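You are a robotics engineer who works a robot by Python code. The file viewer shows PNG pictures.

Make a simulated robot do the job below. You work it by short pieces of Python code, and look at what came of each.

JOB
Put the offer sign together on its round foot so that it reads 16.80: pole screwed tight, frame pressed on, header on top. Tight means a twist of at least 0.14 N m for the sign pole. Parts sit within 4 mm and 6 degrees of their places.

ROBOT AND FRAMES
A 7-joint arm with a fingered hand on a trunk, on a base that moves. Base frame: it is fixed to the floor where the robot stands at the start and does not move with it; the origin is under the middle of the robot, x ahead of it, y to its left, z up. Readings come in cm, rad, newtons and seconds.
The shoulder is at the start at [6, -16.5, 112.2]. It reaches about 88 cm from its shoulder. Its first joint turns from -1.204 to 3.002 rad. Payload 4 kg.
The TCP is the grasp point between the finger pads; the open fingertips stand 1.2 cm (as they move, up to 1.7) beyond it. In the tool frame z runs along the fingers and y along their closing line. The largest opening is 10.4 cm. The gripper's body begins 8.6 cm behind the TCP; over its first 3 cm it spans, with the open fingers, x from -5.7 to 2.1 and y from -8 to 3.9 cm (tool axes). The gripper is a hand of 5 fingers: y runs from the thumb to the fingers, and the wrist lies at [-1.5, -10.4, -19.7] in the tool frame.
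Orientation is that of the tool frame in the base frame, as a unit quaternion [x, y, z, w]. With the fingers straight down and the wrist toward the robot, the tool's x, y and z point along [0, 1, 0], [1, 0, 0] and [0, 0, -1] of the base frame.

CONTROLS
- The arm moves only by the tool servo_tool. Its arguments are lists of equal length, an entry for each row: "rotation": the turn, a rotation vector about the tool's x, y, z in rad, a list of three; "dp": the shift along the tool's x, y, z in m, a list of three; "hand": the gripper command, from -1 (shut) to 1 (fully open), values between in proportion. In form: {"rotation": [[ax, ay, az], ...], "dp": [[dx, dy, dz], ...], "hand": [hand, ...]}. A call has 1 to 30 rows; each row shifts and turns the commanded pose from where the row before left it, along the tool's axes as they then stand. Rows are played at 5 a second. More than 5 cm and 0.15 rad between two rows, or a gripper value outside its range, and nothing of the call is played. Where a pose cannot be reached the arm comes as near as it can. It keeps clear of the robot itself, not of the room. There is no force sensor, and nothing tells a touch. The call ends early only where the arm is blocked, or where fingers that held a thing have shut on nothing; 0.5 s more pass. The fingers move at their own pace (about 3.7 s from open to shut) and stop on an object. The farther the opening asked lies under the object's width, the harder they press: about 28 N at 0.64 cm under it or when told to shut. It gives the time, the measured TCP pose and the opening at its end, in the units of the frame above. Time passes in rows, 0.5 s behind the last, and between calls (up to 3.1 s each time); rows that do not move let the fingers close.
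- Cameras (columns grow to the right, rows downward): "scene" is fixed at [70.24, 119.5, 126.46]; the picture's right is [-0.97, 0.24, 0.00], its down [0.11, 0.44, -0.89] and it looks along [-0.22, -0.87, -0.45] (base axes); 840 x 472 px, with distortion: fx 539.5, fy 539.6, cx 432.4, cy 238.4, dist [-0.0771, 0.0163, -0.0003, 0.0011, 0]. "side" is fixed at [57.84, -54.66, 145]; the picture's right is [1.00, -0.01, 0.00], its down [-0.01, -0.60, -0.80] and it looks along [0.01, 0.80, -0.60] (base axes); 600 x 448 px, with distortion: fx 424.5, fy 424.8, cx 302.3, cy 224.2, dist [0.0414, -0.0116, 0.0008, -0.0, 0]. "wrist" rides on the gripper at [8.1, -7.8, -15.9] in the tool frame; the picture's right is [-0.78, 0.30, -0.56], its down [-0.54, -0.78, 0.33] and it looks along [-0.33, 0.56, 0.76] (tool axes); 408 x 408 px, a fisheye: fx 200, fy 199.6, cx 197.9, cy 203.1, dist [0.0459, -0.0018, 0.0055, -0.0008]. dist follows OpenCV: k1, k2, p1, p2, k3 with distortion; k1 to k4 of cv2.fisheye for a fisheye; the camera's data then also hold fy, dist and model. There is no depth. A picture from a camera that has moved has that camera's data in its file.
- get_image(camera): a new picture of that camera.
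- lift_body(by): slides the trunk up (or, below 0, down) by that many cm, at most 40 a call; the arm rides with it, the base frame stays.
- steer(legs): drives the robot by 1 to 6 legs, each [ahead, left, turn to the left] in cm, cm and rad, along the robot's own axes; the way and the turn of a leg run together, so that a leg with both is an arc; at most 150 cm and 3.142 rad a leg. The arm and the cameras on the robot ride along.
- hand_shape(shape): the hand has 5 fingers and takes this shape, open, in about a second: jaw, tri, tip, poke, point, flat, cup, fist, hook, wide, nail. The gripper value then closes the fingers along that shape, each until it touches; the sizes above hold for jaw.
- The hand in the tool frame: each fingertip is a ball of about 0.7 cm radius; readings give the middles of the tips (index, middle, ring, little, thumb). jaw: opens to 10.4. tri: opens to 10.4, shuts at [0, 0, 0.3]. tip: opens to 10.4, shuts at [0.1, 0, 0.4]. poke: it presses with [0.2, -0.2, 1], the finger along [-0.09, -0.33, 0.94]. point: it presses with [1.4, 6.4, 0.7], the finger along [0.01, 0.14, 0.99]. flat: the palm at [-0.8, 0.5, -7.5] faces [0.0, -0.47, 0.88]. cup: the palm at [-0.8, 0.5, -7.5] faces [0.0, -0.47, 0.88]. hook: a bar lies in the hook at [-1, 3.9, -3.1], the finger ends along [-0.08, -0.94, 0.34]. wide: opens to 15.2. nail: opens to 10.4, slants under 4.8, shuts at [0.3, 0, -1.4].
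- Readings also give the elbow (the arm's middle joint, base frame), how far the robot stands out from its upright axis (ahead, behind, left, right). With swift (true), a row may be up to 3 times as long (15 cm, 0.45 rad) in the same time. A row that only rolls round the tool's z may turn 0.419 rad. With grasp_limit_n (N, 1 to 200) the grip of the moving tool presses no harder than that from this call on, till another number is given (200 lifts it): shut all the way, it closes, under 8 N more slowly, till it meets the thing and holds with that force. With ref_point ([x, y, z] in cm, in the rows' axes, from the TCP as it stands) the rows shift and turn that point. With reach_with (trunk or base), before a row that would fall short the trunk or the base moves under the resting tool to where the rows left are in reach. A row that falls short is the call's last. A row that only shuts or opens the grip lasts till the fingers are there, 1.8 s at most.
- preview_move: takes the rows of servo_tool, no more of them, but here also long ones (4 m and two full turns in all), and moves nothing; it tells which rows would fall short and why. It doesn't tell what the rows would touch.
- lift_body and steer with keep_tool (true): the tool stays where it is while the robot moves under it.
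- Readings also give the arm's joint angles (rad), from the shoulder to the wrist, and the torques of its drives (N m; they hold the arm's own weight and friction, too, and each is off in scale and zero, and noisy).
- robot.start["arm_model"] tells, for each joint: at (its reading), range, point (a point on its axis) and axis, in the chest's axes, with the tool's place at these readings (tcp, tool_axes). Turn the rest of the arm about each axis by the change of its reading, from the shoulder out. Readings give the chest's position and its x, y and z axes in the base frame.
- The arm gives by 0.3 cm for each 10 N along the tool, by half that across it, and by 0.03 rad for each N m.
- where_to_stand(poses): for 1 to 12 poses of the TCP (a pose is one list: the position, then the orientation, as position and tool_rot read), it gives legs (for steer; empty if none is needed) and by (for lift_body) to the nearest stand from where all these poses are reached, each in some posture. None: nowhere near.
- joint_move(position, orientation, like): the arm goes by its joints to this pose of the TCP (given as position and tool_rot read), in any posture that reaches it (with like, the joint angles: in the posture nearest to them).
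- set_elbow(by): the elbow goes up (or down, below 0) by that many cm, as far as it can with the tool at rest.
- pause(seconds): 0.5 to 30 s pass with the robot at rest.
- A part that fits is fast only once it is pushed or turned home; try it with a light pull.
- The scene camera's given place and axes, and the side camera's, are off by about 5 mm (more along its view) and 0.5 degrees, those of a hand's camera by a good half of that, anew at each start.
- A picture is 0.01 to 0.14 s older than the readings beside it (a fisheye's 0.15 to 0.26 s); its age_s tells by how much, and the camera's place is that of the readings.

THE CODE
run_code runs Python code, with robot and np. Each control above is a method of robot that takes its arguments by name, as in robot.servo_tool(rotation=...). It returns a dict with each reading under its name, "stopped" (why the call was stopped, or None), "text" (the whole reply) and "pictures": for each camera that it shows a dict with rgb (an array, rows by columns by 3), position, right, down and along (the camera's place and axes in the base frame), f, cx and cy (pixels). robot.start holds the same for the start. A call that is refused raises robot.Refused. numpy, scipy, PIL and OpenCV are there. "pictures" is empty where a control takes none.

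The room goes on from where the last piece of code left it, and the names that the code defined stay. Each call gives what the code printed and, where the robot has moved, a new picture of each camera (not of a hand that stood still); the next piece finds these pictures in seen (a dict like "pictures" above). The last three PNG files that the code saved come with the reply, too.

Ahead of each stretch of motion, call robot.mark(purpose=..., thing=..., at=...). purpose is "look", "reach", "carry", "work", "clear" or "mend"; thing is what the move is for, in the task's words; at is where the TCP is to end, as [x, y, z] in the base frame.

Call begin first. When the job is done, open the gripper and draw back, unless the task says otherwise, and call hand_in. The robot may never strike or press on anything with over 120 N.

Request:
begin()

```text
The code runs in /workdir/runs/start0.
t: 0.0
position: [48.64, -19.1, 101.15]
tool_rot: [0.708, 0.706, 0.0, 0.0]
grip_width: 10.41
shape: jaw
fingertips: [[0.57, 5.84, 0.26], [-1.08, 5.96, 0.49], [-2.83, 5.92, 0.03], [-4.31, 5.62, -1.83], [-0.04, -5.86, 0.24]]
joint angles: [1.253, 1.068, -0.887, 2.208, 1.119, -1.649, 0.967]
joint torques: [11.33, 2.86, 8.19, 0.17, -0.6, 0.27, -0.06]
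elbow: [23.59, -45.69, 108.19]
trunk travel left (down, up): [-61.7, 29.3]
robot x, y, heading: [-0.41, 0.08, 0.001]
stands out: [56.2, 24.0, 24.0, 53.5]
chest position: [0.16, -0.35, 112.29]
chest axes: [[1.0, 0.0, -0.0021], [0.0, 1.0, 0.003], [0.0021, -0.003, 1.0]]
at 0 s; pictures: scene, wrist, side
```

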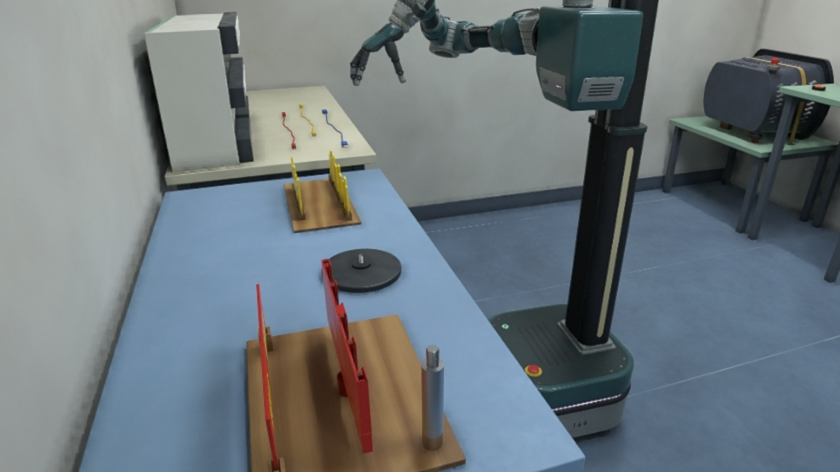

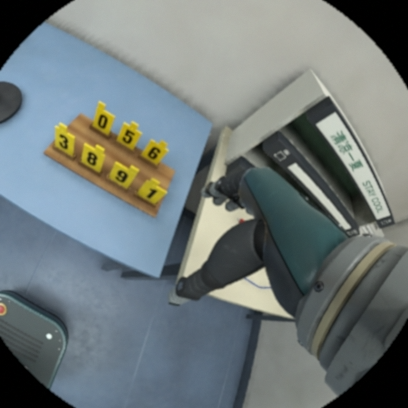

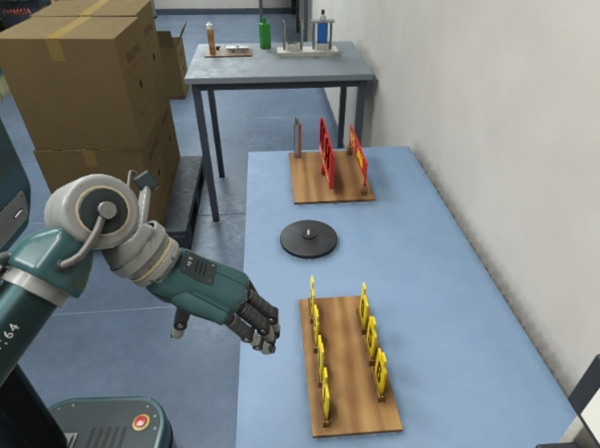

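```python
import cv2, os
from PIL import Image
print(robot.start.keys())
print(robot.start['arm_model'])
pics=robot.start['pictures']
for k,v in pics.items():
    print(k,{a:(b if a!='rgb' else b.shape) for a,b in v.items()})
def crop(p,box,s,name):
    im=Image.fromarray(p['rgb']).crop(box)
    im=im.resize((int(im.width*s),int(im.height*s)),Image.BICUBIC); im.save(name)
crop(pics['scene'],(220,220,500,472),4,'a.png')
crop(pics['side'],(260,100,400,270),6,'b.png')
crop(pics['wrist'],(30,80,190,230),6,'c.png')
```

```text
dict_keys(['stopped', 'text', 't', 'position', 'tool_rot', 'grip_width', 'shape', 'fingertips', 'joint angles', 'joint torques', 'elbow', 'trunk travel left (down, up)', 'robot x, y, heading', 'stands out', 'chest position', 'chest axes', 'pictures', 'arm_model'])
{'at': [1.25384, 1.06901, -0.88663, 2.20802, 1.11788, -1.64916, 0.96726], 'range': [[-1.15192, 2.96706], [-0.40143, 2.56563], [-2.56563, 2.56563], [0.03491, 2.51327], [-2.86234, 2.86234], [-2.00713, 2.00713], [-3.00197, 3.00197]], 'point': [[5.77, -9.16, 0.03], [5.77, -16.16, 0.05], [10.43, -25.1, -1.44], [23.0, -45.23, -4.14], [28.88, -37.78, 0.18], [37.68, -19.88, 8.88], [41.0, -19.9, 4.5]], 'axis': [[0.0, -1.0, 0.003], [-0.3098, -0.0029, -0.9508], [0.4574, -0.8771, -0.1463], [-0.2867, -0.3012, 0.9094], [0.4044, 0.8225, 0.4], [0.6555, -0.5656, 0.5004], [0.6042, -0.0048, -0.7968]], 'slides': [False, False, False, False, False, False, False], 'tcp': [48.18, -18.49, -10.82], 'tool_axes': [[0.0011, 1.0, -0.0052], [1.0, -0.0011, 0.003], [0.003, -0.0052, -1.0]]}
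scene {'position': array([ 70.24, 119.5 , 126.46]), 'right': array([-0.9697,  0.2441,  0.    ]), 'down': array([ 0.1102,  0.4379, -0.8922]), 'along': array([-0.2178, -0.8652, -0.4516]), 'f': 539.5, 'cx': 432.4, 'cy': 238.4, 'fy': 539.6, 'dist': array([-0.0771,  0.0163, -0.0003,  0.0011,  0.    ]), 'model': 'radial', 'age_s': 0.049, 'rgb': (472, 840, 3)}
wrist {'position': array([ 40.76, -11.03, 117.18]), 'right': array([ 0.2953, -0.7769,  0.556 ]), 'down': array([-0.7781, -0.5333, -0.3318]), 'along': array([ 0.5543, -0.3346, -0.7621]), 'f': 200.0, 'cx': 197.9, 'cy': 203.1, 'fy': 199.6, 'dist': array([ 0.0459, -0.0018,  0.0055, -0.0008]), 'model': 'fisheye', 'age_s': 0.207, 'rgb': (408, 408, 3)}
side {'position': array([ 57.84, -54.66, 145.  ]), 'right': array([ 0.9999, -0.0114,  0.    ]), 'down': array([-0.0068, -0.602 , -0.7985]), 'along': array([ 0.0091,  0.7984, -0.602 ]), 'f': 424.5, 'cx': 302.3, 'cy': 224.2, 'fy': 424.8, 'dist': array([ 0.0414, -0.0116,  0.0008, -0.    ,  0.    ]), 'model': 'radial', 'age_s': 0.031, 'rgb': (448, 600, 3)}
at 0 s; pictures: a.png, b.png, c.png
```

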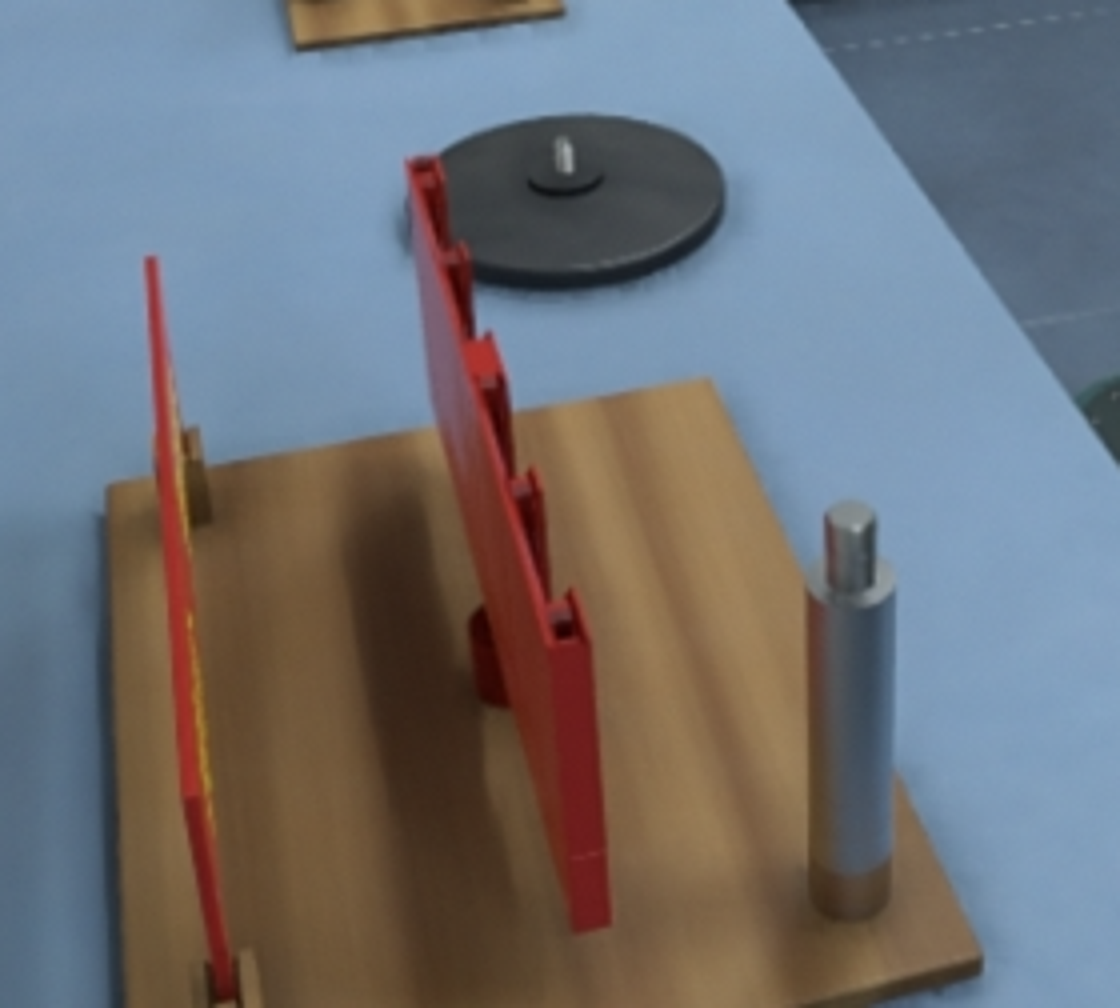

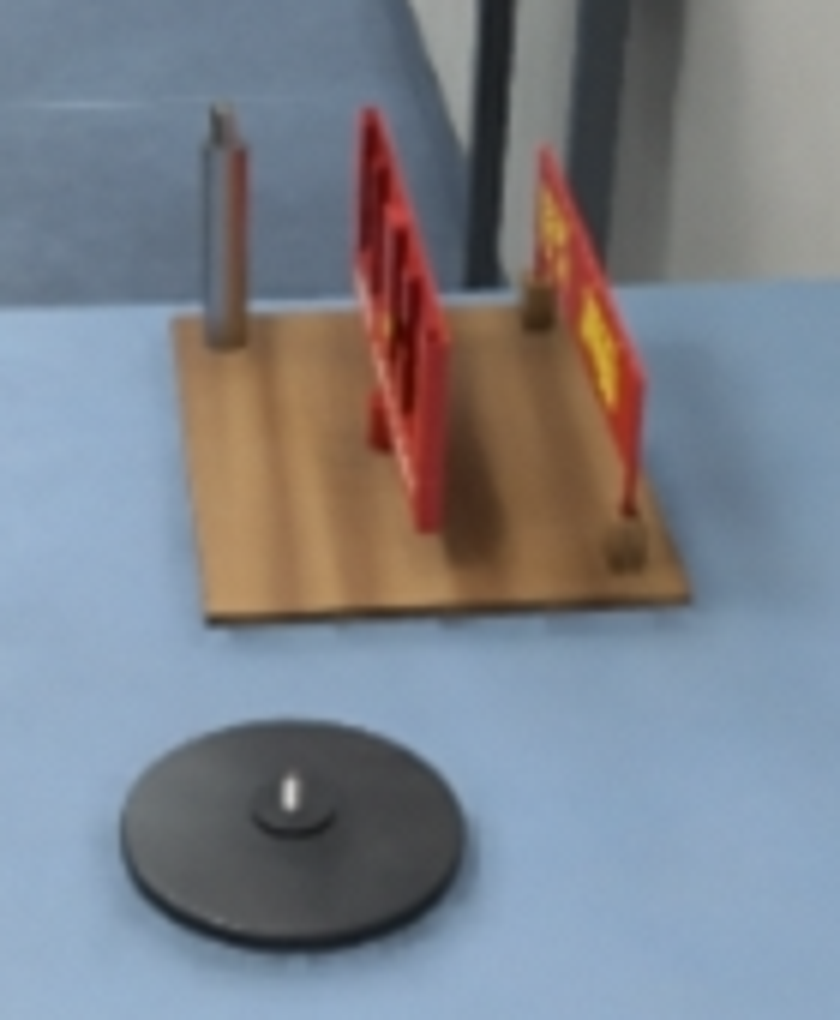

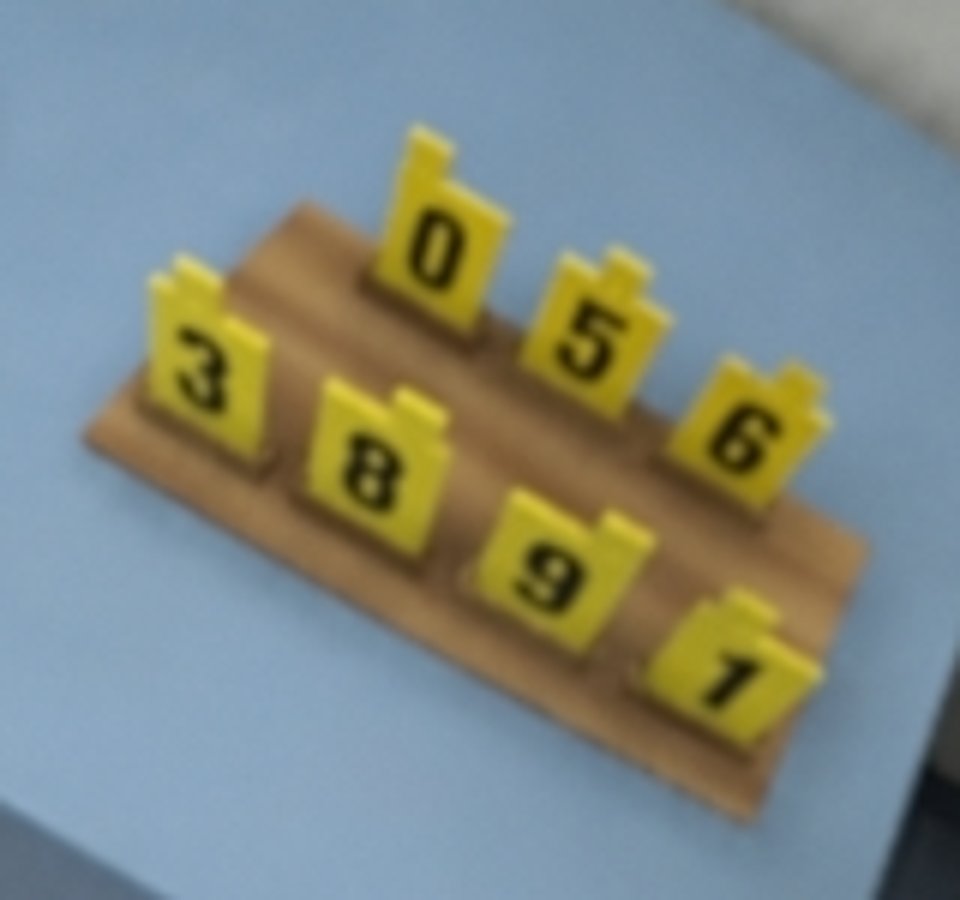

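```python
from scipy.spatial.transform import Rotation as R
from scipy.optimize import least_squares
np.set_printoptions(precision=2,suppress=True)
def Kof(p): return np.array([[p['f'],0,p['cx']],[0,p.get('fy',p['f']),p['cy']],[0,0,1.]])
def Rof(p):
    M=np.array([p['right'],p['down'],p['along']],float)
    u,s,vt=np.linalg.svd(M); return u@vt
def proj(p,X):
    X=np.atleast_2d(np.array(X,float)); Xc=(X-p['position'])@Rof(p).T
    if p['model']=='fisheye':
        r=np.hypot(Xc[:,0],Xc[:,1]); th=np.arctan2(r,Xc[:,2]); k=p['dist']
        td=th*(1+k[0]*th**2+k[1]*th**4+k[2]*th**6+k[3]*th**8)
        s=td/np.maximum(r,1e-9)
        return np.c_[p['f']*Xc[:,0]*s+p['cx'],p['fy']*Xc[:,1]*s+p['cy']]
    uv,_=cv2.projectPoints(Xc.reshape(-1,1,3),np.zeros(3),np.zeros(3),Kof(p),np.array(p['dist'],float))
    return uv.reshape(-1,2)
def ray(p,uv):
    uv=np.array(uv,float)
    if p['model']=='fisheye':
        x=(uv[0]-p['cx'])/p['f']; y=(uv[1]-p['cy'])/p['fy']; td=np.hypot(x,y); th=td;k=p['dist']
        for i in range(30): th=td/(1+k[0]*th**2+k[1]*th**4+k[2]*th**6+k[3]*th**8)
        d=np.array([np.sin(th)*x/td,np.sin(th)*y/td,np.cos(th)])
    else:
        n=cv2.undistortPoints(uv.reshape(1,1,2),Kof(p),np.array(p['dist'],float)).ravel()
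        d=np.array([n[0],n[1],1.]); d/=np.linalg.norm(d)
    return Rof(p).T@d
def onplane(p,uv,val,ax=2):
    d=ray(p,uv); o=np.array(p['position'],float); return o+d*(val-o[ax])/d[ax]
def tri(obs):
    A=np.zeros((3,3));b=np.zeros(3)
    for p,uv in obs:
        d=ray(p,uv);M=np.eye(3)-np.outer(d,d);A+=M;b+=M@p['position']
    X=np.linalg.solve(A,b)
    return X,[np.round(proj(p,X)[0]-uv,1).tolist() for p,uv in obs]
from PIL import ImageDraw
def crop(p,box,s,name,pts=None,grid=True,step=10):
    im=Image.fromarray(np.clip(p['rgb'],0,255).astype(np.uint8)).crop(box)
    im=im.resize((int(im.width*s),int(im.height*s)),Image.BICUBIC)
    d=ImageDraw.Draw(im)
    f=lambda u,v:((u+.5-box[0])*s,(v+.5-box[1])*s)
    if grid:
        for u in range((box[0]//step+1)*step,box[2],step):
            x,_=f(u,0); d.line([x,0,x,8],fill='white'); d.text((x+2,8),str(u),fill='white')
            for v in range((box[1]//step+1)*step,box[3],step):
                x,y=f(u,v); d.point([(x,y),(x+1,y),(x,y+1),(x-1,y),(x,y-1)],fill='white')
        for v in range((box[1]//step+1)*step,box[3],step):
            _,y=f(0,v); d.line([0,y,8,y],fill='white'); d.text((10,y-5),str(v),fill='white')
    if pts is not None:
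        for u,v in proj(p,pts):
            x,y=f(u,v); d.line([x-4,y,x+4,y],fill=(0,255,0)); d.line([x,y-4,x,y+4],fill=(0,255,0))
    im.save(name)
def avg(cam,n=6):
    L=[robot.get_image(camera=cam)['pictures'][cam] for i in range(n)]
    p=dict(L[-1]); p['rgb']=np.mean([l['rgb'].astype(float) for l in L],0)
    p['sd']=np.std([l['rgb'].astype(float) for l in L],0).mean()
    return p
P0={c:avg(c,4) for c in ['scene','side','wrist']}
print([P0[c]['sd'] for c in P0])
print(robot.get_image(camera='side')['text'])
crop(P0['scene'],(230,230,480,472),4.5,'a.png')
crop(P0['side'],(270,105,390,270),7,'b.png')
crop(P0['scene'],(270,140,380,245),9,'c.png')
```

```text
[np.float64(0.6030929297242923), np.float64(0.6138443105610415), np.float64(4.980719617570689)]
taken
at 0 s; pictures: a.png, b.png, c.png
```

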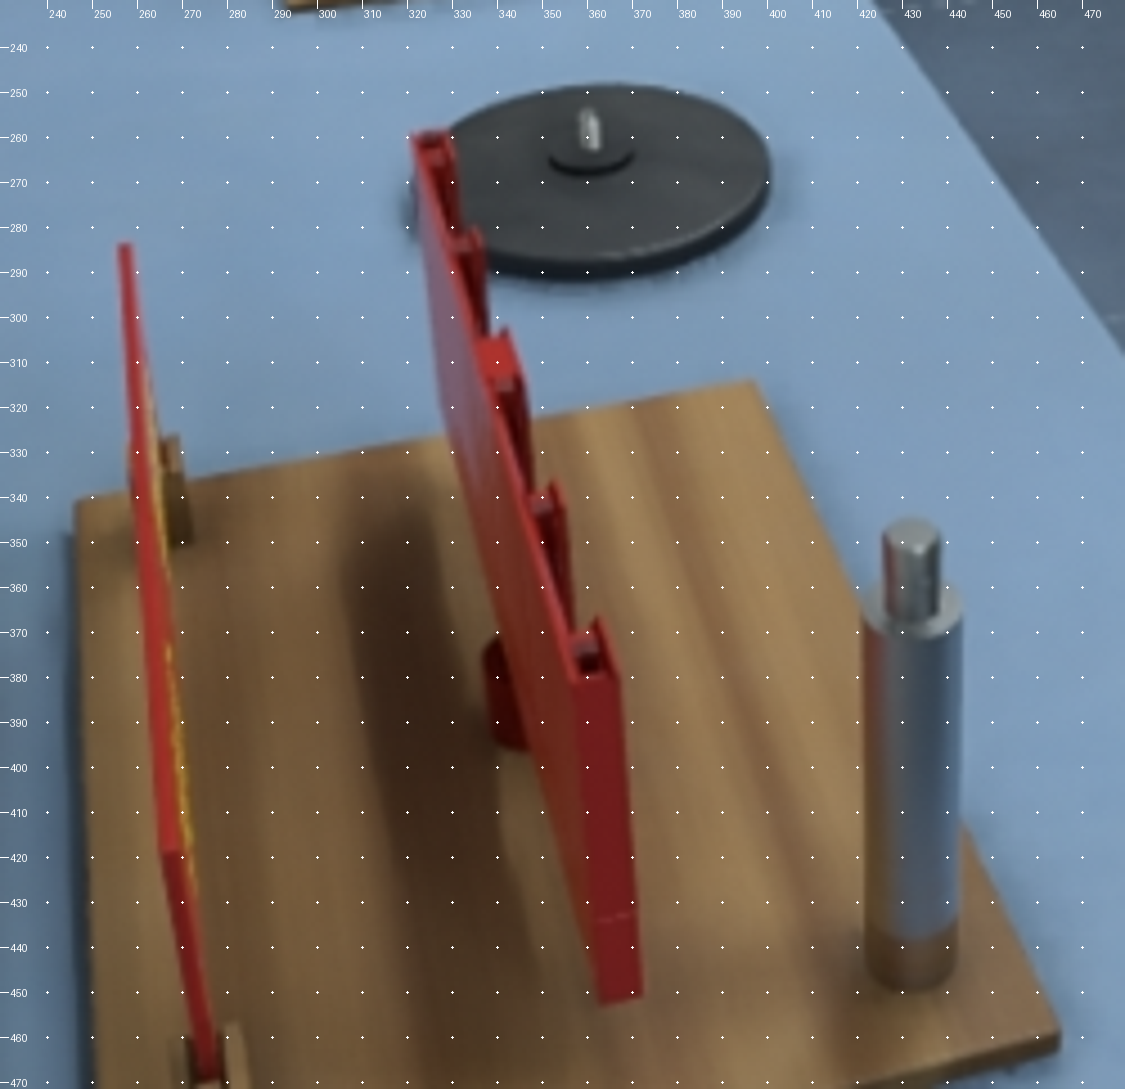

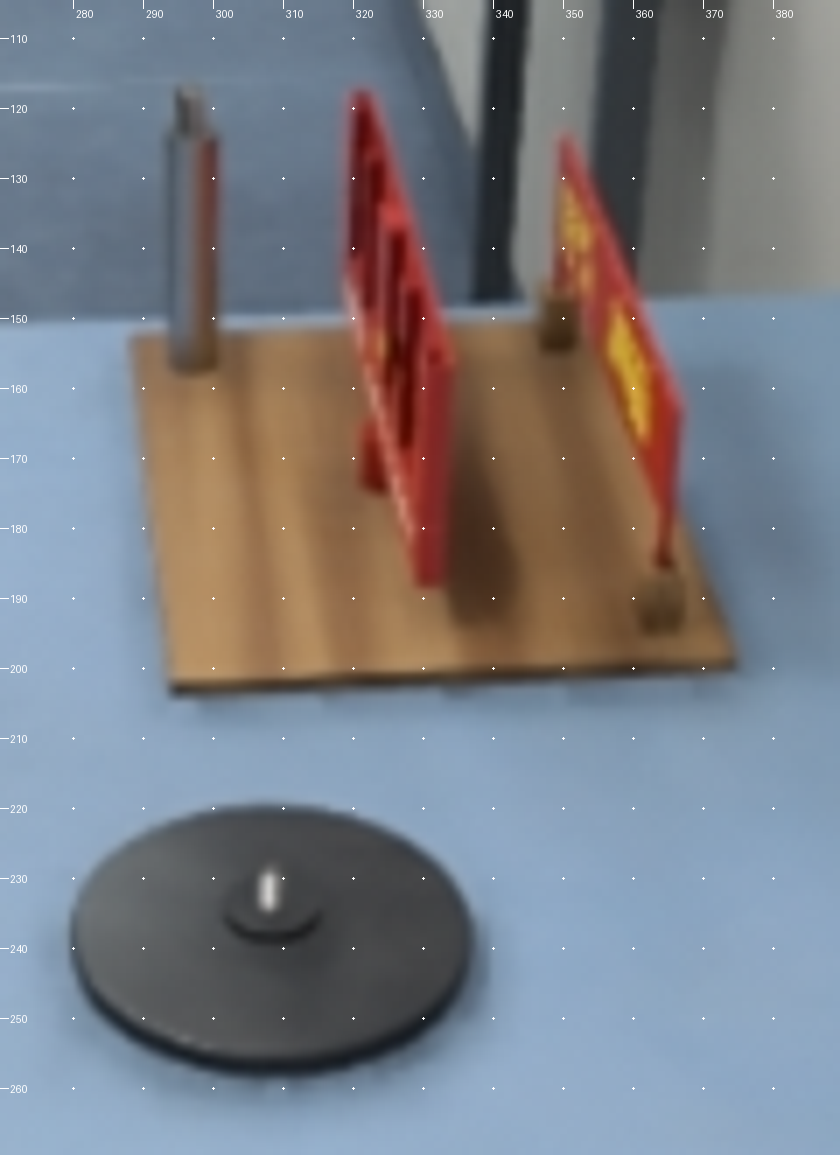

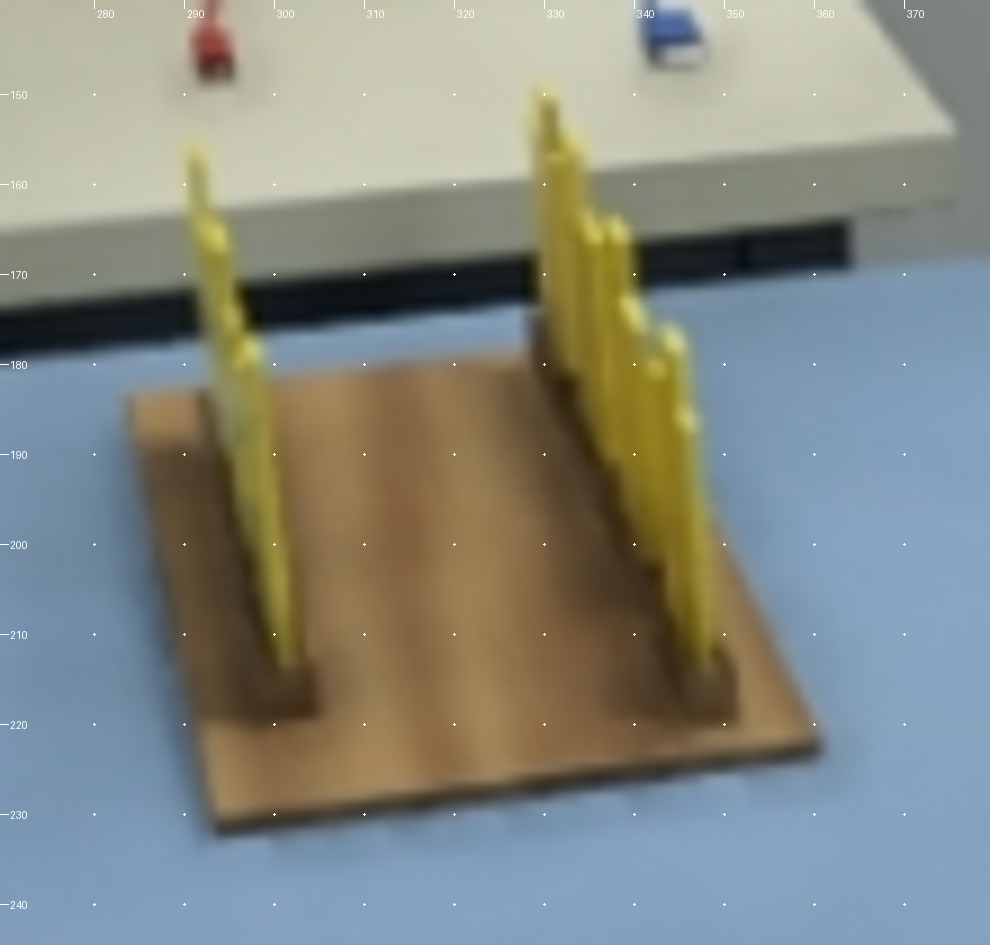

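```python
crop(P0['side'],(285,265,415,445),6,'a.png')
crop(P0['wrist'],(0,10,230,290),4,'b.png')
crop(P0['wrist'],(35,90,185,225),7,'c.png')
```

```text
at 0 s; pictures: a.png, b.png, c.png
```

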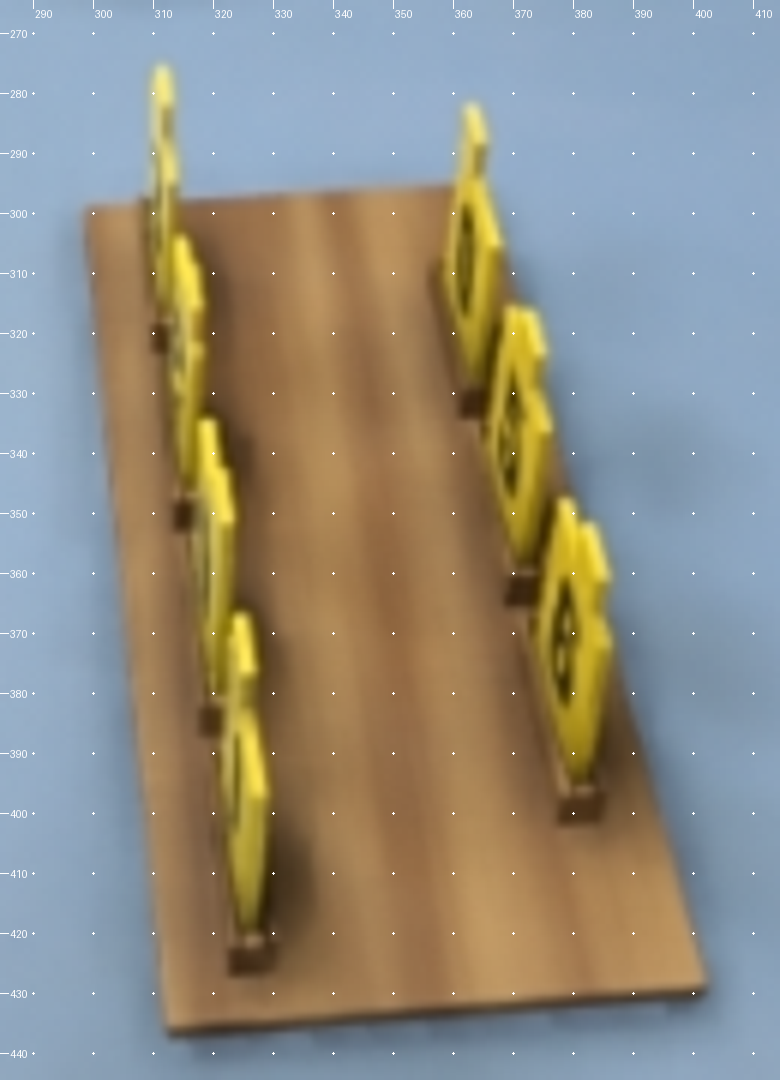

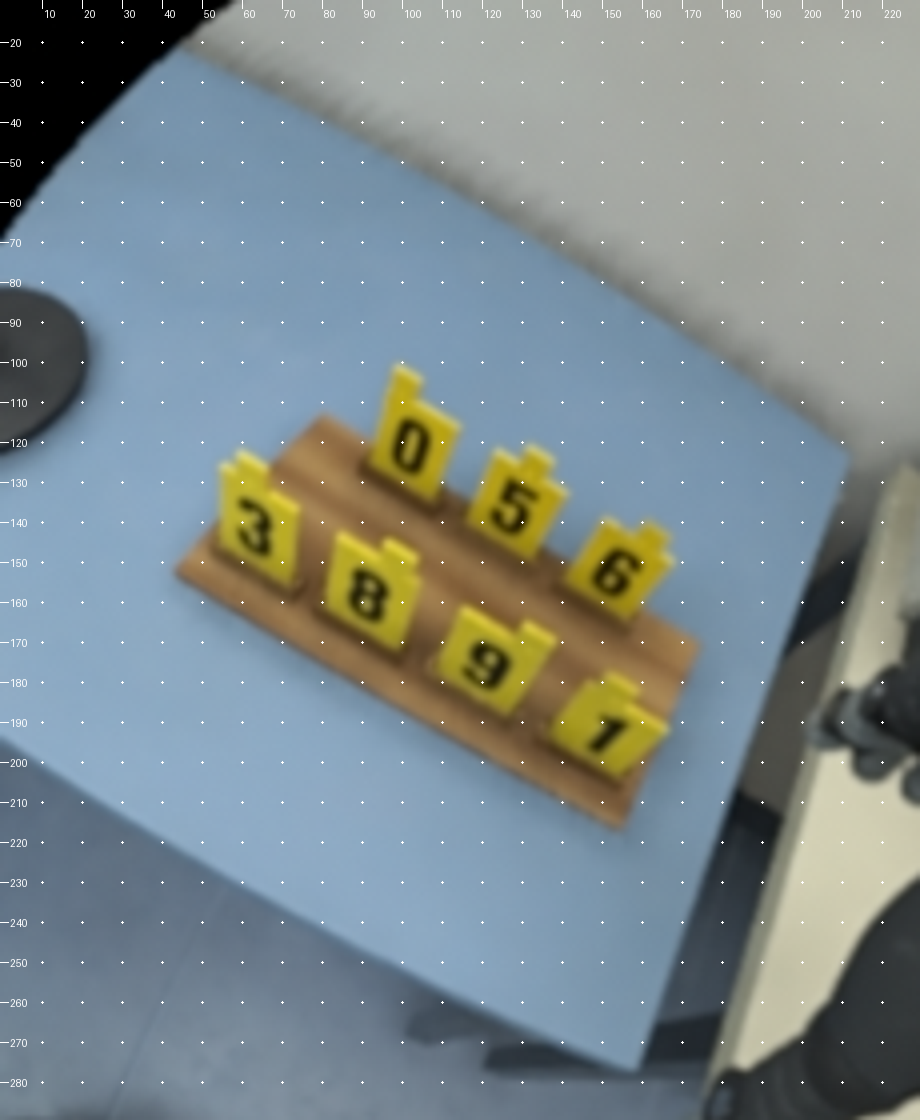

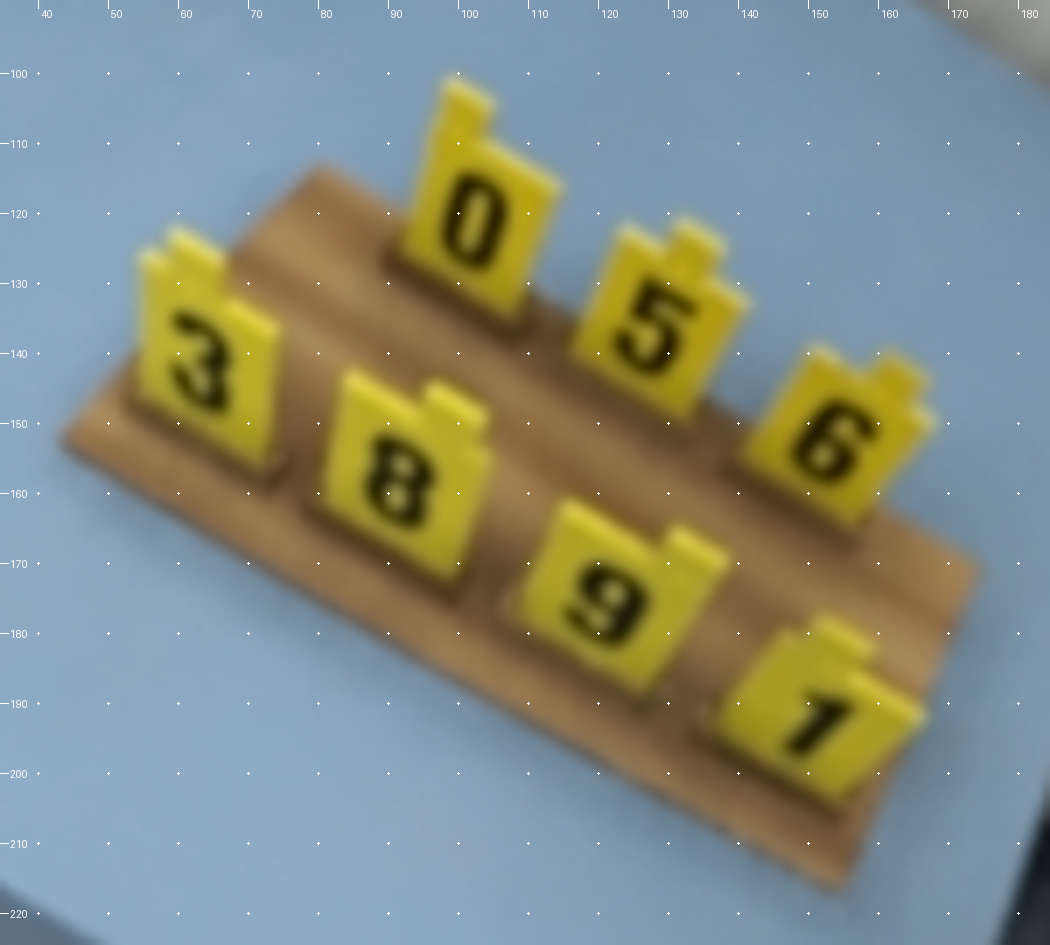

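```python
sc,sd,w0=P0['scene'],P0['side'],P0['wrist']
O={
'rA':[(sc,(360.7,221.7)),(sd,(298.3,298.8)),(w0,(43,152))],
'rB':[(sc,(293.2,230.2)),(w0,(80.3,112.6))],
'rC':[(sc,(283.5,183.5)),(sd,(402.3,428.5)),(w0,(174.8,170.3))],
'rD':[(sd,(312.3,435.5)),(w0,(155,216.5))],
'bE':[(sc,(396.7,313.7)),(sd,(293.7,202))],
'bF':[(sc,(246,340.8)),(sd,(374.7,199))],
'bG':[(sc,(465.2,459)),(sd,(288,152.5))],
'stud':[(sc,(360.2,254.3)),(sd,(308,229))],
'pole':[(sc,(432,349)),(sd,(296.6,117.5))],
'h0':[(sc,(257.2,284)),(sd,(366.3,162.5))],
'h1':[(sc,(267.3,418.5)),(sd,(350.3,123.7))],
'f0':[(sc,(325.3,259)),(sd,(332.3,156.5))],
'f1':[(sc,(362,379.5)),(sd,(321,117.5))],
't0':[(sc,(297.2,178)),(sd,(363.7,284.5)),(w0,(101.7,102.7))],
't3':[(sc,(344.4,177.3)),(sd,(311.7,278.5)),(w0,(62.8,124.5))],
't8':[(sc,(338,165)),(sd,(317,311.5)),(w0,(100,146.8))],
't1':[(sc,(330,149.7)),(sd,(325.3,372)),(w0,(155.2,180.3))],
't6':[(sc,(291.3,156)),(sd,(383.7,356.5)),(w0,(164,142))],
'tc1':[(sc,(381,168.5)),(w0,(158.5,277.3))],
'tc2':[(sc,(164,191.5)),(w0,(212,123.5))],
}
for k,v in O.items(): print(k,*tri(v))
```

```text
rA [58.56  9.65 75.6 ] [[2.5, -1.2], [3.9, 1.7], [-1.8, 0.0]]
rB [73.92 10.44 75.33] [[0.4, 0.2], [0.3, -0.2]]
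rC [ 75.4  -18.95  75.67] [[2.1, -0.9], [4.6, 1.8], [-1.6, -0.2]]
rD [ 60.02 -20.13  76.82] [[1.1, -0.9], [-0.0, 1.0]]
bE [57.31 47.48 75.91] [[4.9, -1.0], [2.8, 0.4]]
bF [81.07 49.4  75.83] [[5.2, 0.5], [2.6, -0.5]]
bG [55.15 78.2  75.83] [[6.5, -1.8], [2.2, 0.5]]
stud [61.03 31.08 78.72] [[4.1, -0.5], [3.0, 0.2]]
pole [58.26 74.86 90.  ] [[7.1, -1.9], [2.4, 0.5]]
h0 [77.79 51.53 86.76] [[5.0, 0.6], [2.4, -0.5]]
h1 [75.95 77.95 86.74] [[7.1, 0.1], [2.1, -0.4]]
f0 [68.02 50.59 89.08] [[4.7, -0.2], [2.4, -0.1]]
f1 [66.18 77.07 89.18] [[7.2, -0.9], [2.3, 0.1]]
t0 [71.33  4.38 85.2 ] [[2.7, -0.9], [4.1, 1.7], [-1.8, -0.6]]
t3 [61.2   6.2  85.14] [[2.4, -1.2], [4.0, 1.6], [-2.0, -0.0]]
t8 [61.84 -2.38 85.17] [[2.2, -1.1], [3.9, 1.8], [-1.8, -0.2]]
t1 [ 62.67 -14.74  85.14] [[2.4, -0.8], [4.5, 1.4], [-1.3, -0.2]]
t6 [ 72.42 -11.95  85.15] [[2.3, -0.7], [4.2, 1.4], [-1.4, -0.4]]
tc1 [ 48.67 -27.24  74.37] [[-0.3, -0.1], [-0.2, 0.3]]
tc2 [107.06 -23.45  74.55] [[0.3, 0.4], [0.3, -0.2]]
at 0 s; pictures: none, as the robot has not moved
```

```python
R0=R.from_matrix(np.array([[0,1,0],[1,0,0],[0,0,-1.]]).T)
def ori(yaw,pitch=0,roll=0):
    # yaw about base z (deg); pitch about local base y; roll about local base x
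    return R.from_euler('z',yaw,degrees=True)*R.from_euler('y',pitch,degrees=True)*R.from_euler('x',roll,degrees=True)*R0
st=robot.start
cur_p=np.array(st['position'],float); cur_R=R.from_quat(st['tool_rot'])
def rows_from(p,Rr,poses):
    rot=[];dp=[]
    for q,Q in poses:
        dp.append((Rr.inv().apply(np.array(q,float)-p)/100).tolist()); rot.append((Rr.inv()*Q).as_rotvec().tolist())
        p=np.array(q,float);Rr=Q
    return rot,dp
def pose(p,Q): return list(map(float,p))+Q.as_quat().tolist()
poses=[pose([58,75,86],ori(60)),pose([61,31,88],ori(90)),pose([61,31,88],ori(-90)),pose([67,64,87],ori(4)),pose([77,65,85],ori(4)),pose([72.4,-12,83],ori(4)),pose([62.7,-15,83],ori(4)),pose([61,31,112],ori(4))]
r=robot.where_to_stand(poses=poses); print(r['text'])
def rollrange(dx,dy,dz=0):
    out=[]
    for sgn in (1,-1):
        t=np.array([61-dx,31-dy,88-dz])
        ps=[(t,ori(0))]+[(t,ori(sgn*a)) for a in range(10,230,10)]
        rot,dp=rows_from(cur_p,cur_R,ps)
        r=robot.preview_move(rotation=rot,dp=dp,hand=[1]*len(dp))
        out.append(r['text'])
    return out,r
o,r=rollrange(5,48); print(o); print(r.keys())
```

```text
legs: [[30.0, 37.5, 0.0]]
by: 0.0
['would fall short: row 23 (row 23: joint 6, 7 at its end (1 is at the shoulder); short by 0.3 cm and 0.122 rad; another posture of the arm reaches the last pose; with reach_with the robot looks for a place from which the rows are in reach)\nfingertips at the last pose, as now bent (base frame): [[51.8, -21.1, 87.7], [50.6, -19.8, 87.6], [49.5, -18.5, 88.0], [48.7, -17.3, 89.9], [60.4, -13.1, 87.8]]', 'would fall short: row 16, 17, 18, 19, 20, 21, 22, 23 (row 16: joint 3, 7 at its end (1 is at the shoulder); short by 0.2 cm and 0.105 rad; another posture of the arm reaches the last pose; with reach_with the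 robot looks for a place from which the rows are in reach)\nfingertips at the last pose, as now bent (base frame): [[51.0, -13.6, 87.7], [52.0, -12.3, 87.6], [53.1, -11.0, 88.0], [54.2, -9.9, 89.9], [60.4, -20.7, 87.8]]']
dict_keys(['stopped', 'text', 'would fall short', 'fingertips at the last pose, as now bent (base frame)', 'pictures'])
at 0 s; pictures: scene, wrist, side
```

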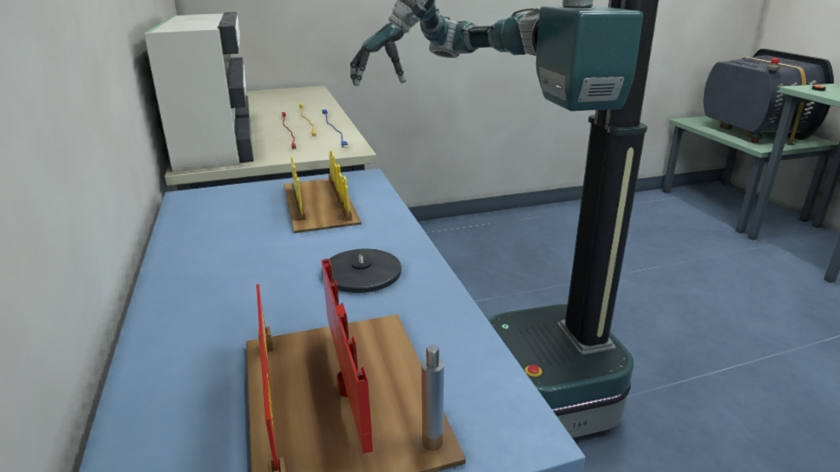

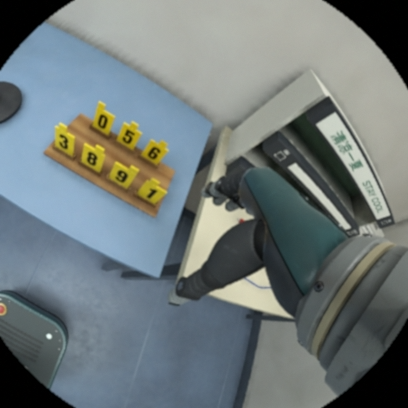

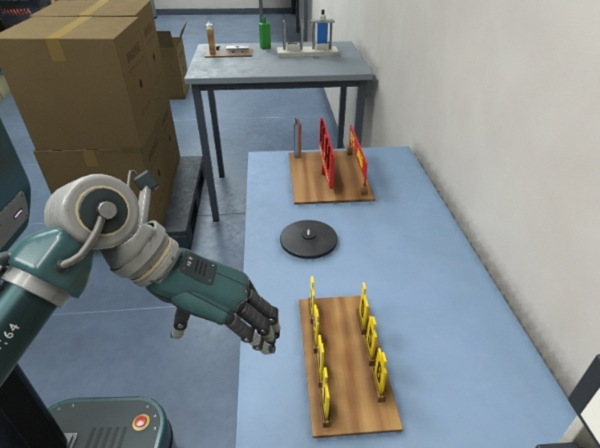

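```python
T={'pole0':([58,75,86],0),'pole90':([58,75,86],90),'pole120':([58,75,86],120),'poleup':([58,75,95],90),'frame':([67,64,86],4),'head':([77,65,84],4),'headup':([77,65,102],4),'t6':([72.4,-12,82],4),'t6up':([72.4,-12,95],4),'t1':([62.7,-15,82],4),'top':([61,31,114],4),'topL':([61,41,110],4),'topR':([61,21,110],4),'f120':([61,31,88],120),'fm':([61,31,88],-90)}
for dx,dy in [(5,48),(10,50),(14,52),(10,56),(15,56)]:
    bad=[]
    for k,(t,y) in T.items():
        rot,dp=rows_from(cur_p,cur_R,[(np.array(t)-[dx,dy,0],ori(y))])
        r=robot.preview_move(rotation=rot,dp=dp,hand=[1])
        if not r['text'].startswith('would fall short: no'): bad.append((k,r['text'][:130]))
    print(dx,dy,bad)
print(r['text'])
```

```text
fingertips at the last pose, as now bent (base frame): [[72.5, 16.1, 101.7], [72.8, 14.5, 101.6], [72.9, 12.'), ('t6', 'would fall short: row 1 (row 1: the arm is stretched; short by 1.1 cm and 0.0 rad; the last pose is in reach with the trunk moved '), ('t6up', 'every row is in reach\nfingertips at the last pose, as now bent (base frame): [[68.1, -60.9, 94.7], [68.3, -62.6, 94.6], [68.4, -64'), ('t1', 'every row is in reach\nfingertips at the last pose, as now bent (base frame): [[58.4, -63.9, 81.7], [58.6, -65.6, 81.6], [58.7, -67'), ('top', 'every row is in reach\nfingertips at the last pose, as now bent (base frame): [[56.6, -17.9, 113.7], [56.8, -19.6, 113.6], [56.9, -'), ('topL', 'every row is in reach\nfingertips at the last pose, as now bent (base frame): [[56.6, -7.9, 109.7], [56.8, -9.6, 109.6], [56.9, -11'), ('topR', 'every row is in reach\nfingertips at the last pose, as now bent (base frame): [[56.6, -27.9, 109.7], [56.8, -29.6, 109.6], [57.0, -'), ('f120', 'every row is in reach\nfingertips at the last pose, as now bent (base frame):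 [[47.4, -14.2, 87.7], [48.9, -13.2, 87.6], [50.3, -12'), ('fm', 'every row is in reach\nfingertips at the last pose, as now bent (base frame): [[51.5, -24.7, 87.7], [49.8, -24.8, 87.6], [48.1, -24')]
14 52 [('pole0', 'every row is in reach\nfingertips at the last pose, as now bent (base frame): [[49.6, 23.7, 85.7], [49.7, 22.0, 85.6], [49.7, 20.3,'), ('pole90', 'every row is in reach\nfingertips at the last pose, as now bent (base frame): [[43.2, 28.9, 85.7], [44.9, 29.0, 85.6], [46.6, 29.0,'), ('pole120', 'every row is in reach\nfingertips at the last pose, as now bent (base frame): [[40.4, 27.8, 85.7], [41.8, 28.8, 85.6], [43.2, 29.6,'), ('poleup', 'every row is in reach\nfingertips at the last pose, as now bent (base frame): [[43.2, 28.9, 94.7], [44.9, 29.0, 94.6], [46.6, 29.0,'), ('frame', 'every row is in reach\nfingertips at the last pose, as now bent (base frame): [[58.5, 13.1, 85.7], [58.8, 11.4, 85.6], [58.9, 9.7, '), ('head', 'every row is in reach\nfingertips at the last pose, as now bent (base frame): [[68.5, 14.1, 83.7], [68.8, 12.4, 83.6], [68.9, 10.8,'), ('headup', 'every row is in reach\nfingertips at the last pose, as now bent (base frame): [[68.5, 14.1, 101.7], [68.8, 12.4, 101.6], [68.9, 10.'), ('t6', 'every row is in reach\nfingertips at the last pose, as now bent (base frame): [[64.1, -62.9, 81.7], [64.3, -64.6, 81.6], [64.4, -66'), ('t6up', 'every row is in reach\nfingertips at the last pose, as now bent (base frame): [[64.1, -62.9, 94.7], [64.3, -64.6, 94.6], [64.4, -66'), ('t1', 'every row is in reach\nfingertips at the last pose, as now bent (base frame): [[54.4, -65.9, 81.7], [54.6, -67.6, 81.7], [54.7, -69'), ('top', 'every row is in reach\nfingertips at the last pose, as now bent (base frame): [[52.6, -19.9, 113.7], [52.8, -21.6, 113.6], [53.0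, -'), ('topL', 'every row is in reach\nfingertips at the last pose, as now bent (base frame): [[52.6, -9.9, 109.7], [52.8, -11.6, 109.6], [52.9, -1'), ('topR', 'every row is in reach\nfingertips at the last pose, as now bent (base frame): [[52.6, -29.9, 109.7], [52.8, -31.6, 109.6], [53.0, -'), ('f120', 'every row is in reach\nfingertips at the last pose, as now bent (base frame): [[43.4, -16.2, 87.7], [44.9, -15.2, 87.6], [46.3, -14'), ('fm', 'every row is in reach\nfingertips at the last pose, as now bent (base frame): [[47.5, -26.7, 87.7], [45.8, -26.8, 87.6], [44.1, -26')]
10 56 [('pole0', 'every row is in reach\nfingertips at the last pose, as now bent (base frame): [[53.6, 19.7, 85.7], [53.7, 18.0, 85.6], [53.7, 16.3,'), ('pole90', 'every row is in reach\nfingertips at the last pose, as now bent (base frame): [[47.2, 24.9, 85.7], [48.9, 25.0, 85.6], [50.6, 25.0,'), ('pole120', 'every row is in reach\nfingertips at the last pose, as now bent (base frame): [[44.4, 23.8, 85.7], [45.8, 24.8, 85.6], [47.3, 25.6,'), ('poleup', 'every row is in reach\nfingertips at the last pose, as now bent (base frame): [[47.2, 24.9, 94.7], [48.9, 25.0, 94.6], [50.6, 25.0,'), ('frame', 'every row is in reach\nfingertips at the last pose, as now bent (base frame): [[62.6, 9.1, 85.7], [62.8, 7.4, 85.6], [62.9, 5.7, 86'), ('head', 'every row is in reach\nfingertips at the last pose, as now bent (base frame): [[72.6, 10.1, 83.7], [72.8, 8.5, 83.6], [72.9, 6.8, 8'), ('headup', 'every row is in reach\nfingertips at the last pose, as now bent (base frame): [[72.6, 10.1, 101.7], [72.8, 8.5, 101.6], [72.9, 6.8,'), ('t6', 'would fall short: row 1 (row 1: the arm is stretched; short by 6.1 cm and 0.0 rad; no clear posture reaches the last pose from her'), ('t6up', 'would fall short: row 1 (row 1: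 the arm is stretched; short by 5.1 cm and 0.0 rad; no clear posture reaches the last pose from her'), ('t1', 'would fall short: row 1 (row 1: the arm is stretched; short by 2.3 cm and 0.0 rad; no clear posture reaches the last pose from her'), ('top', 'every row is in reach\nfingertips at the last pose, as now bent (base frame): [[56.6, -23.9, 113.7], [56.8, -25.6, 113.6], [57.0, -'), ('topL', 'every row is in reach\nfingertips at the last pose, as now bent (base frame): [[56.6, -13.9, 109.7], [56.8, -15.6, 109.6], [56.9, -'), ('topR', 'every row is in reach\nfingertips at the last pose, as now bent (base frame): [[56.6, -33.9, 109.7], [56.8, -35.6, 109.6], [57.0, -'), ('f120', 'every row is in reach\nfingertips at the last pose, as now bent (base frame): [[47.4, -20.2, 87.7], [48.9, -19.2, 87.6], [50.3, -18'), ('fm', 'every row is in reach\nfingertips at the last pose, as now bent (base frame): [[51.5, -30.7, 87.7], [49.8, -30.8, 87.6], [48.1, -30')]
15 56 [('pole0', 'every row is in reach\nfingertips at the last pose, as now bent (base frame): [[48.6, 19.7, 85.7], [48.7, 18.0, 85.6], [48.7, 16.3,'), ('pole90', 'every row is in reach\nfingertips at the last pose, as now bent (base frame): [[42.2, 24.9, 85.7], [43.9, 25.0, 85.6], [45.6, 25.0,'), ('pole120', 'every row is in reach\nfingertips at the last pose, as now bent (base frame): [[39.4, 23.8, 85.7], [40.8, 24.7, 85.6], [42.3, 25.6,'), ('poleup', 'every row is in reach\nfingertips at the last pose, as now bent (base frame): [[42.2, 24.9, 94.7], [43.9, 25.0, 94.6], [45.6, 25.0,'), ('frame', 'every row is in reach\nfingertips at the last pose, as now bent (base frame): [[57.6, 9.1, 85.7], [57.8, 7.4, 85.6], [57.9, 5.7, 86'), ('head', 'every row is in reach\nfingertips at the last pose, as now bent (base frame): [[67.6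, 10.1, 83.7], [67.8, 8.4, 83.6], [67.9, 6.8, 8'), ('headup', 'every row is in reach\nfingertips at the last pose, as now bent (base frame): [[67.6, 10.1, 101.7], [67.8, 8.5, 101.6], [67.9, 6.8,'), ('t6', 'would fall short: row 1 (row 1: the arm is stretched; short by 2.7 cm and 0.0 rad; no clear posture reaches the last pose from her'), ('t6up', 'would fall short: row 1 (row 1: the arm is stretched; short by 1.8 cm and 0.0 rad; no clear posture reaches the last pose from her'), ('t1', 'every row is in reach\nfingertips at the last pose, as now bent (base frame): [[53.4, -69.9, 81.8], [53.6, -71.6, 81.7], [53.7, -73'), ('top', 'every row is in reach\nfingertips at the last pose, as now bent (base frame): [[51.6, -23.9, 113.7], [51.8, -25.6, 113.6], [52.0, -'), ('topL', 'every row is in reach\nfingertips at the last pose, as now bent (base frame): [[51.6, -13.9, 109.7], [51.8, -15.6, 109.6], [51.9, -'), ('topR', 'every row is in reach\nfingertips at the last pose, as now bent (base frame): [[51.6, -33.9, 109.7], [51.8, -35.6, 109.6], [52.0, -'), ('f120', 'every row is in reach\nfingertips at the last pose, as now bent (base frame): [[42.4, -20.2, 87.7], [43.9, -19.3, 87.6], [45.3, -18'), ('fm', 'every row is in reach\nfingertips at the last pose, as now bent (base frame): [[46.5, -30.7, 87.7], [44.8, -30.8, 87.6], [43.1, -30')]
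every row is in reach
fingertips at the last pose, as now bent (base frame): [[46.5, -30.7, 87.7], [44.8, -30.8, 87.6], [43.1, -30.8, 88.0], [41.6, -30.6, 89.9], [45.9, -19.0, 87.8]]
at 0 s; pictures: scene, wrist, side
```

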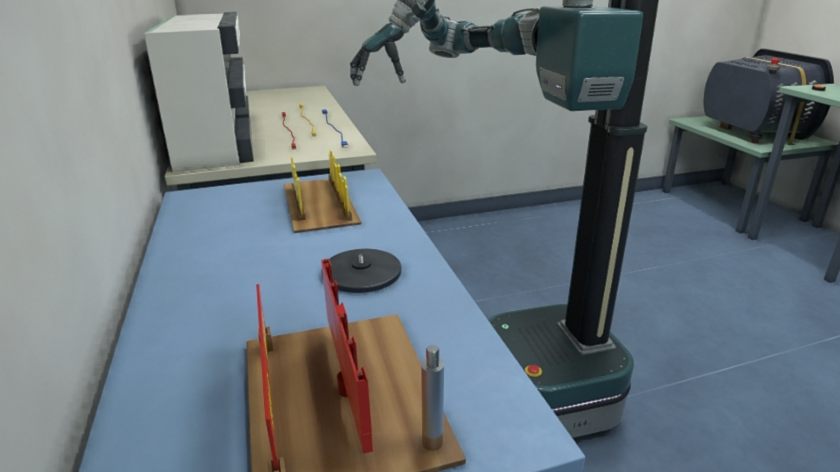

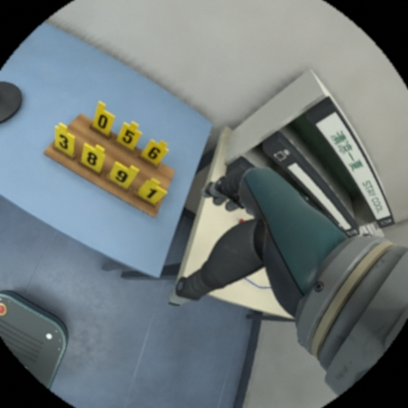

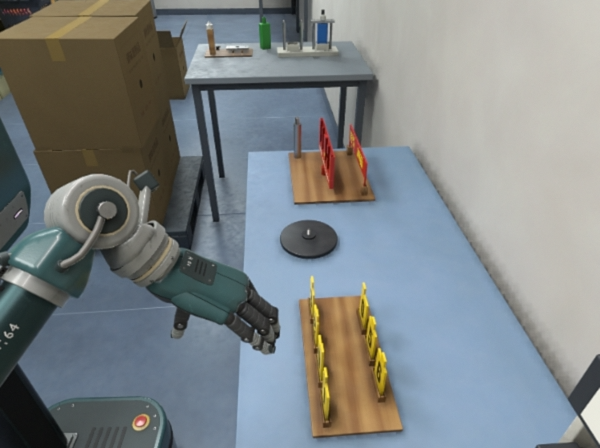

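```python
LOG=[]
def show(r):
    LOG.append(r)
    Q=R.from_quat(r['tool_rot']); e=(Q*R0.inv()).as_euler('ZYX',degrees=True)
    print('t',r['t'],'pos',r['position'],'ypr',np.round(e,2),'w',r['grip_width'],'stop',r['stopped'])
    print('  q',r['joint angles'],'tau',r['joint torques'])
robot.mark(purpose='reach',thing='sign pole',at=[58,75,86])
r=robot.steer(legs=[[12,46,0]])
print(r['text'])
P1={c:avg(c,4 if c=='wrist' else 2) for c in ['scene','side','wrist']}
print(P1['wrist']['position'],P1['wrist']['along'])
crop(P1['wrist'],(0,20,250,270),4.5,'a.png')
```

```text
t: 2.9
position: [60.55, 27.01, 101.06]
tool_rot: [0.705, 0.709, 0.0, -0.002]
grip_width: 10.41
shape: jaw
fingertips: [[0.57, 5.84, 0.26], [-1.08, 5.96, 0.49], [-2.83, 5.92, 0.03], [-4.31, 5.62, -1.83], [-0.04, -5.86, 0.24]]
joint angles: [1.251, 1.073, -0.885, 2.208, 1.121, -1.646, 0.965]
joint torques: [11.79, 2.64, 8.1, 0.07, -0.73, 0.27, -0.01]
elbow: [35.16, 0.32, 107.75]
trunk travel left (down, up): [-61.7, 29.3]
robot x, y, heading: [11.75, 46.1, 0.007]
stands out: [56.2, 24.0, 24.0, 53.7]
chest position: [12.07, 45.6, 112.22]
chest axes: [[1.0, 0.0077, -0.0018], [-0.0077, 1.0, 0.0038], [0.0018, -0.0038, 1.0]]
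[ 52.81  34.95 117.08] [ 0.56 -0.33 -0.76]
at 3 s; pictures: scene, wrist, side, a.png
```

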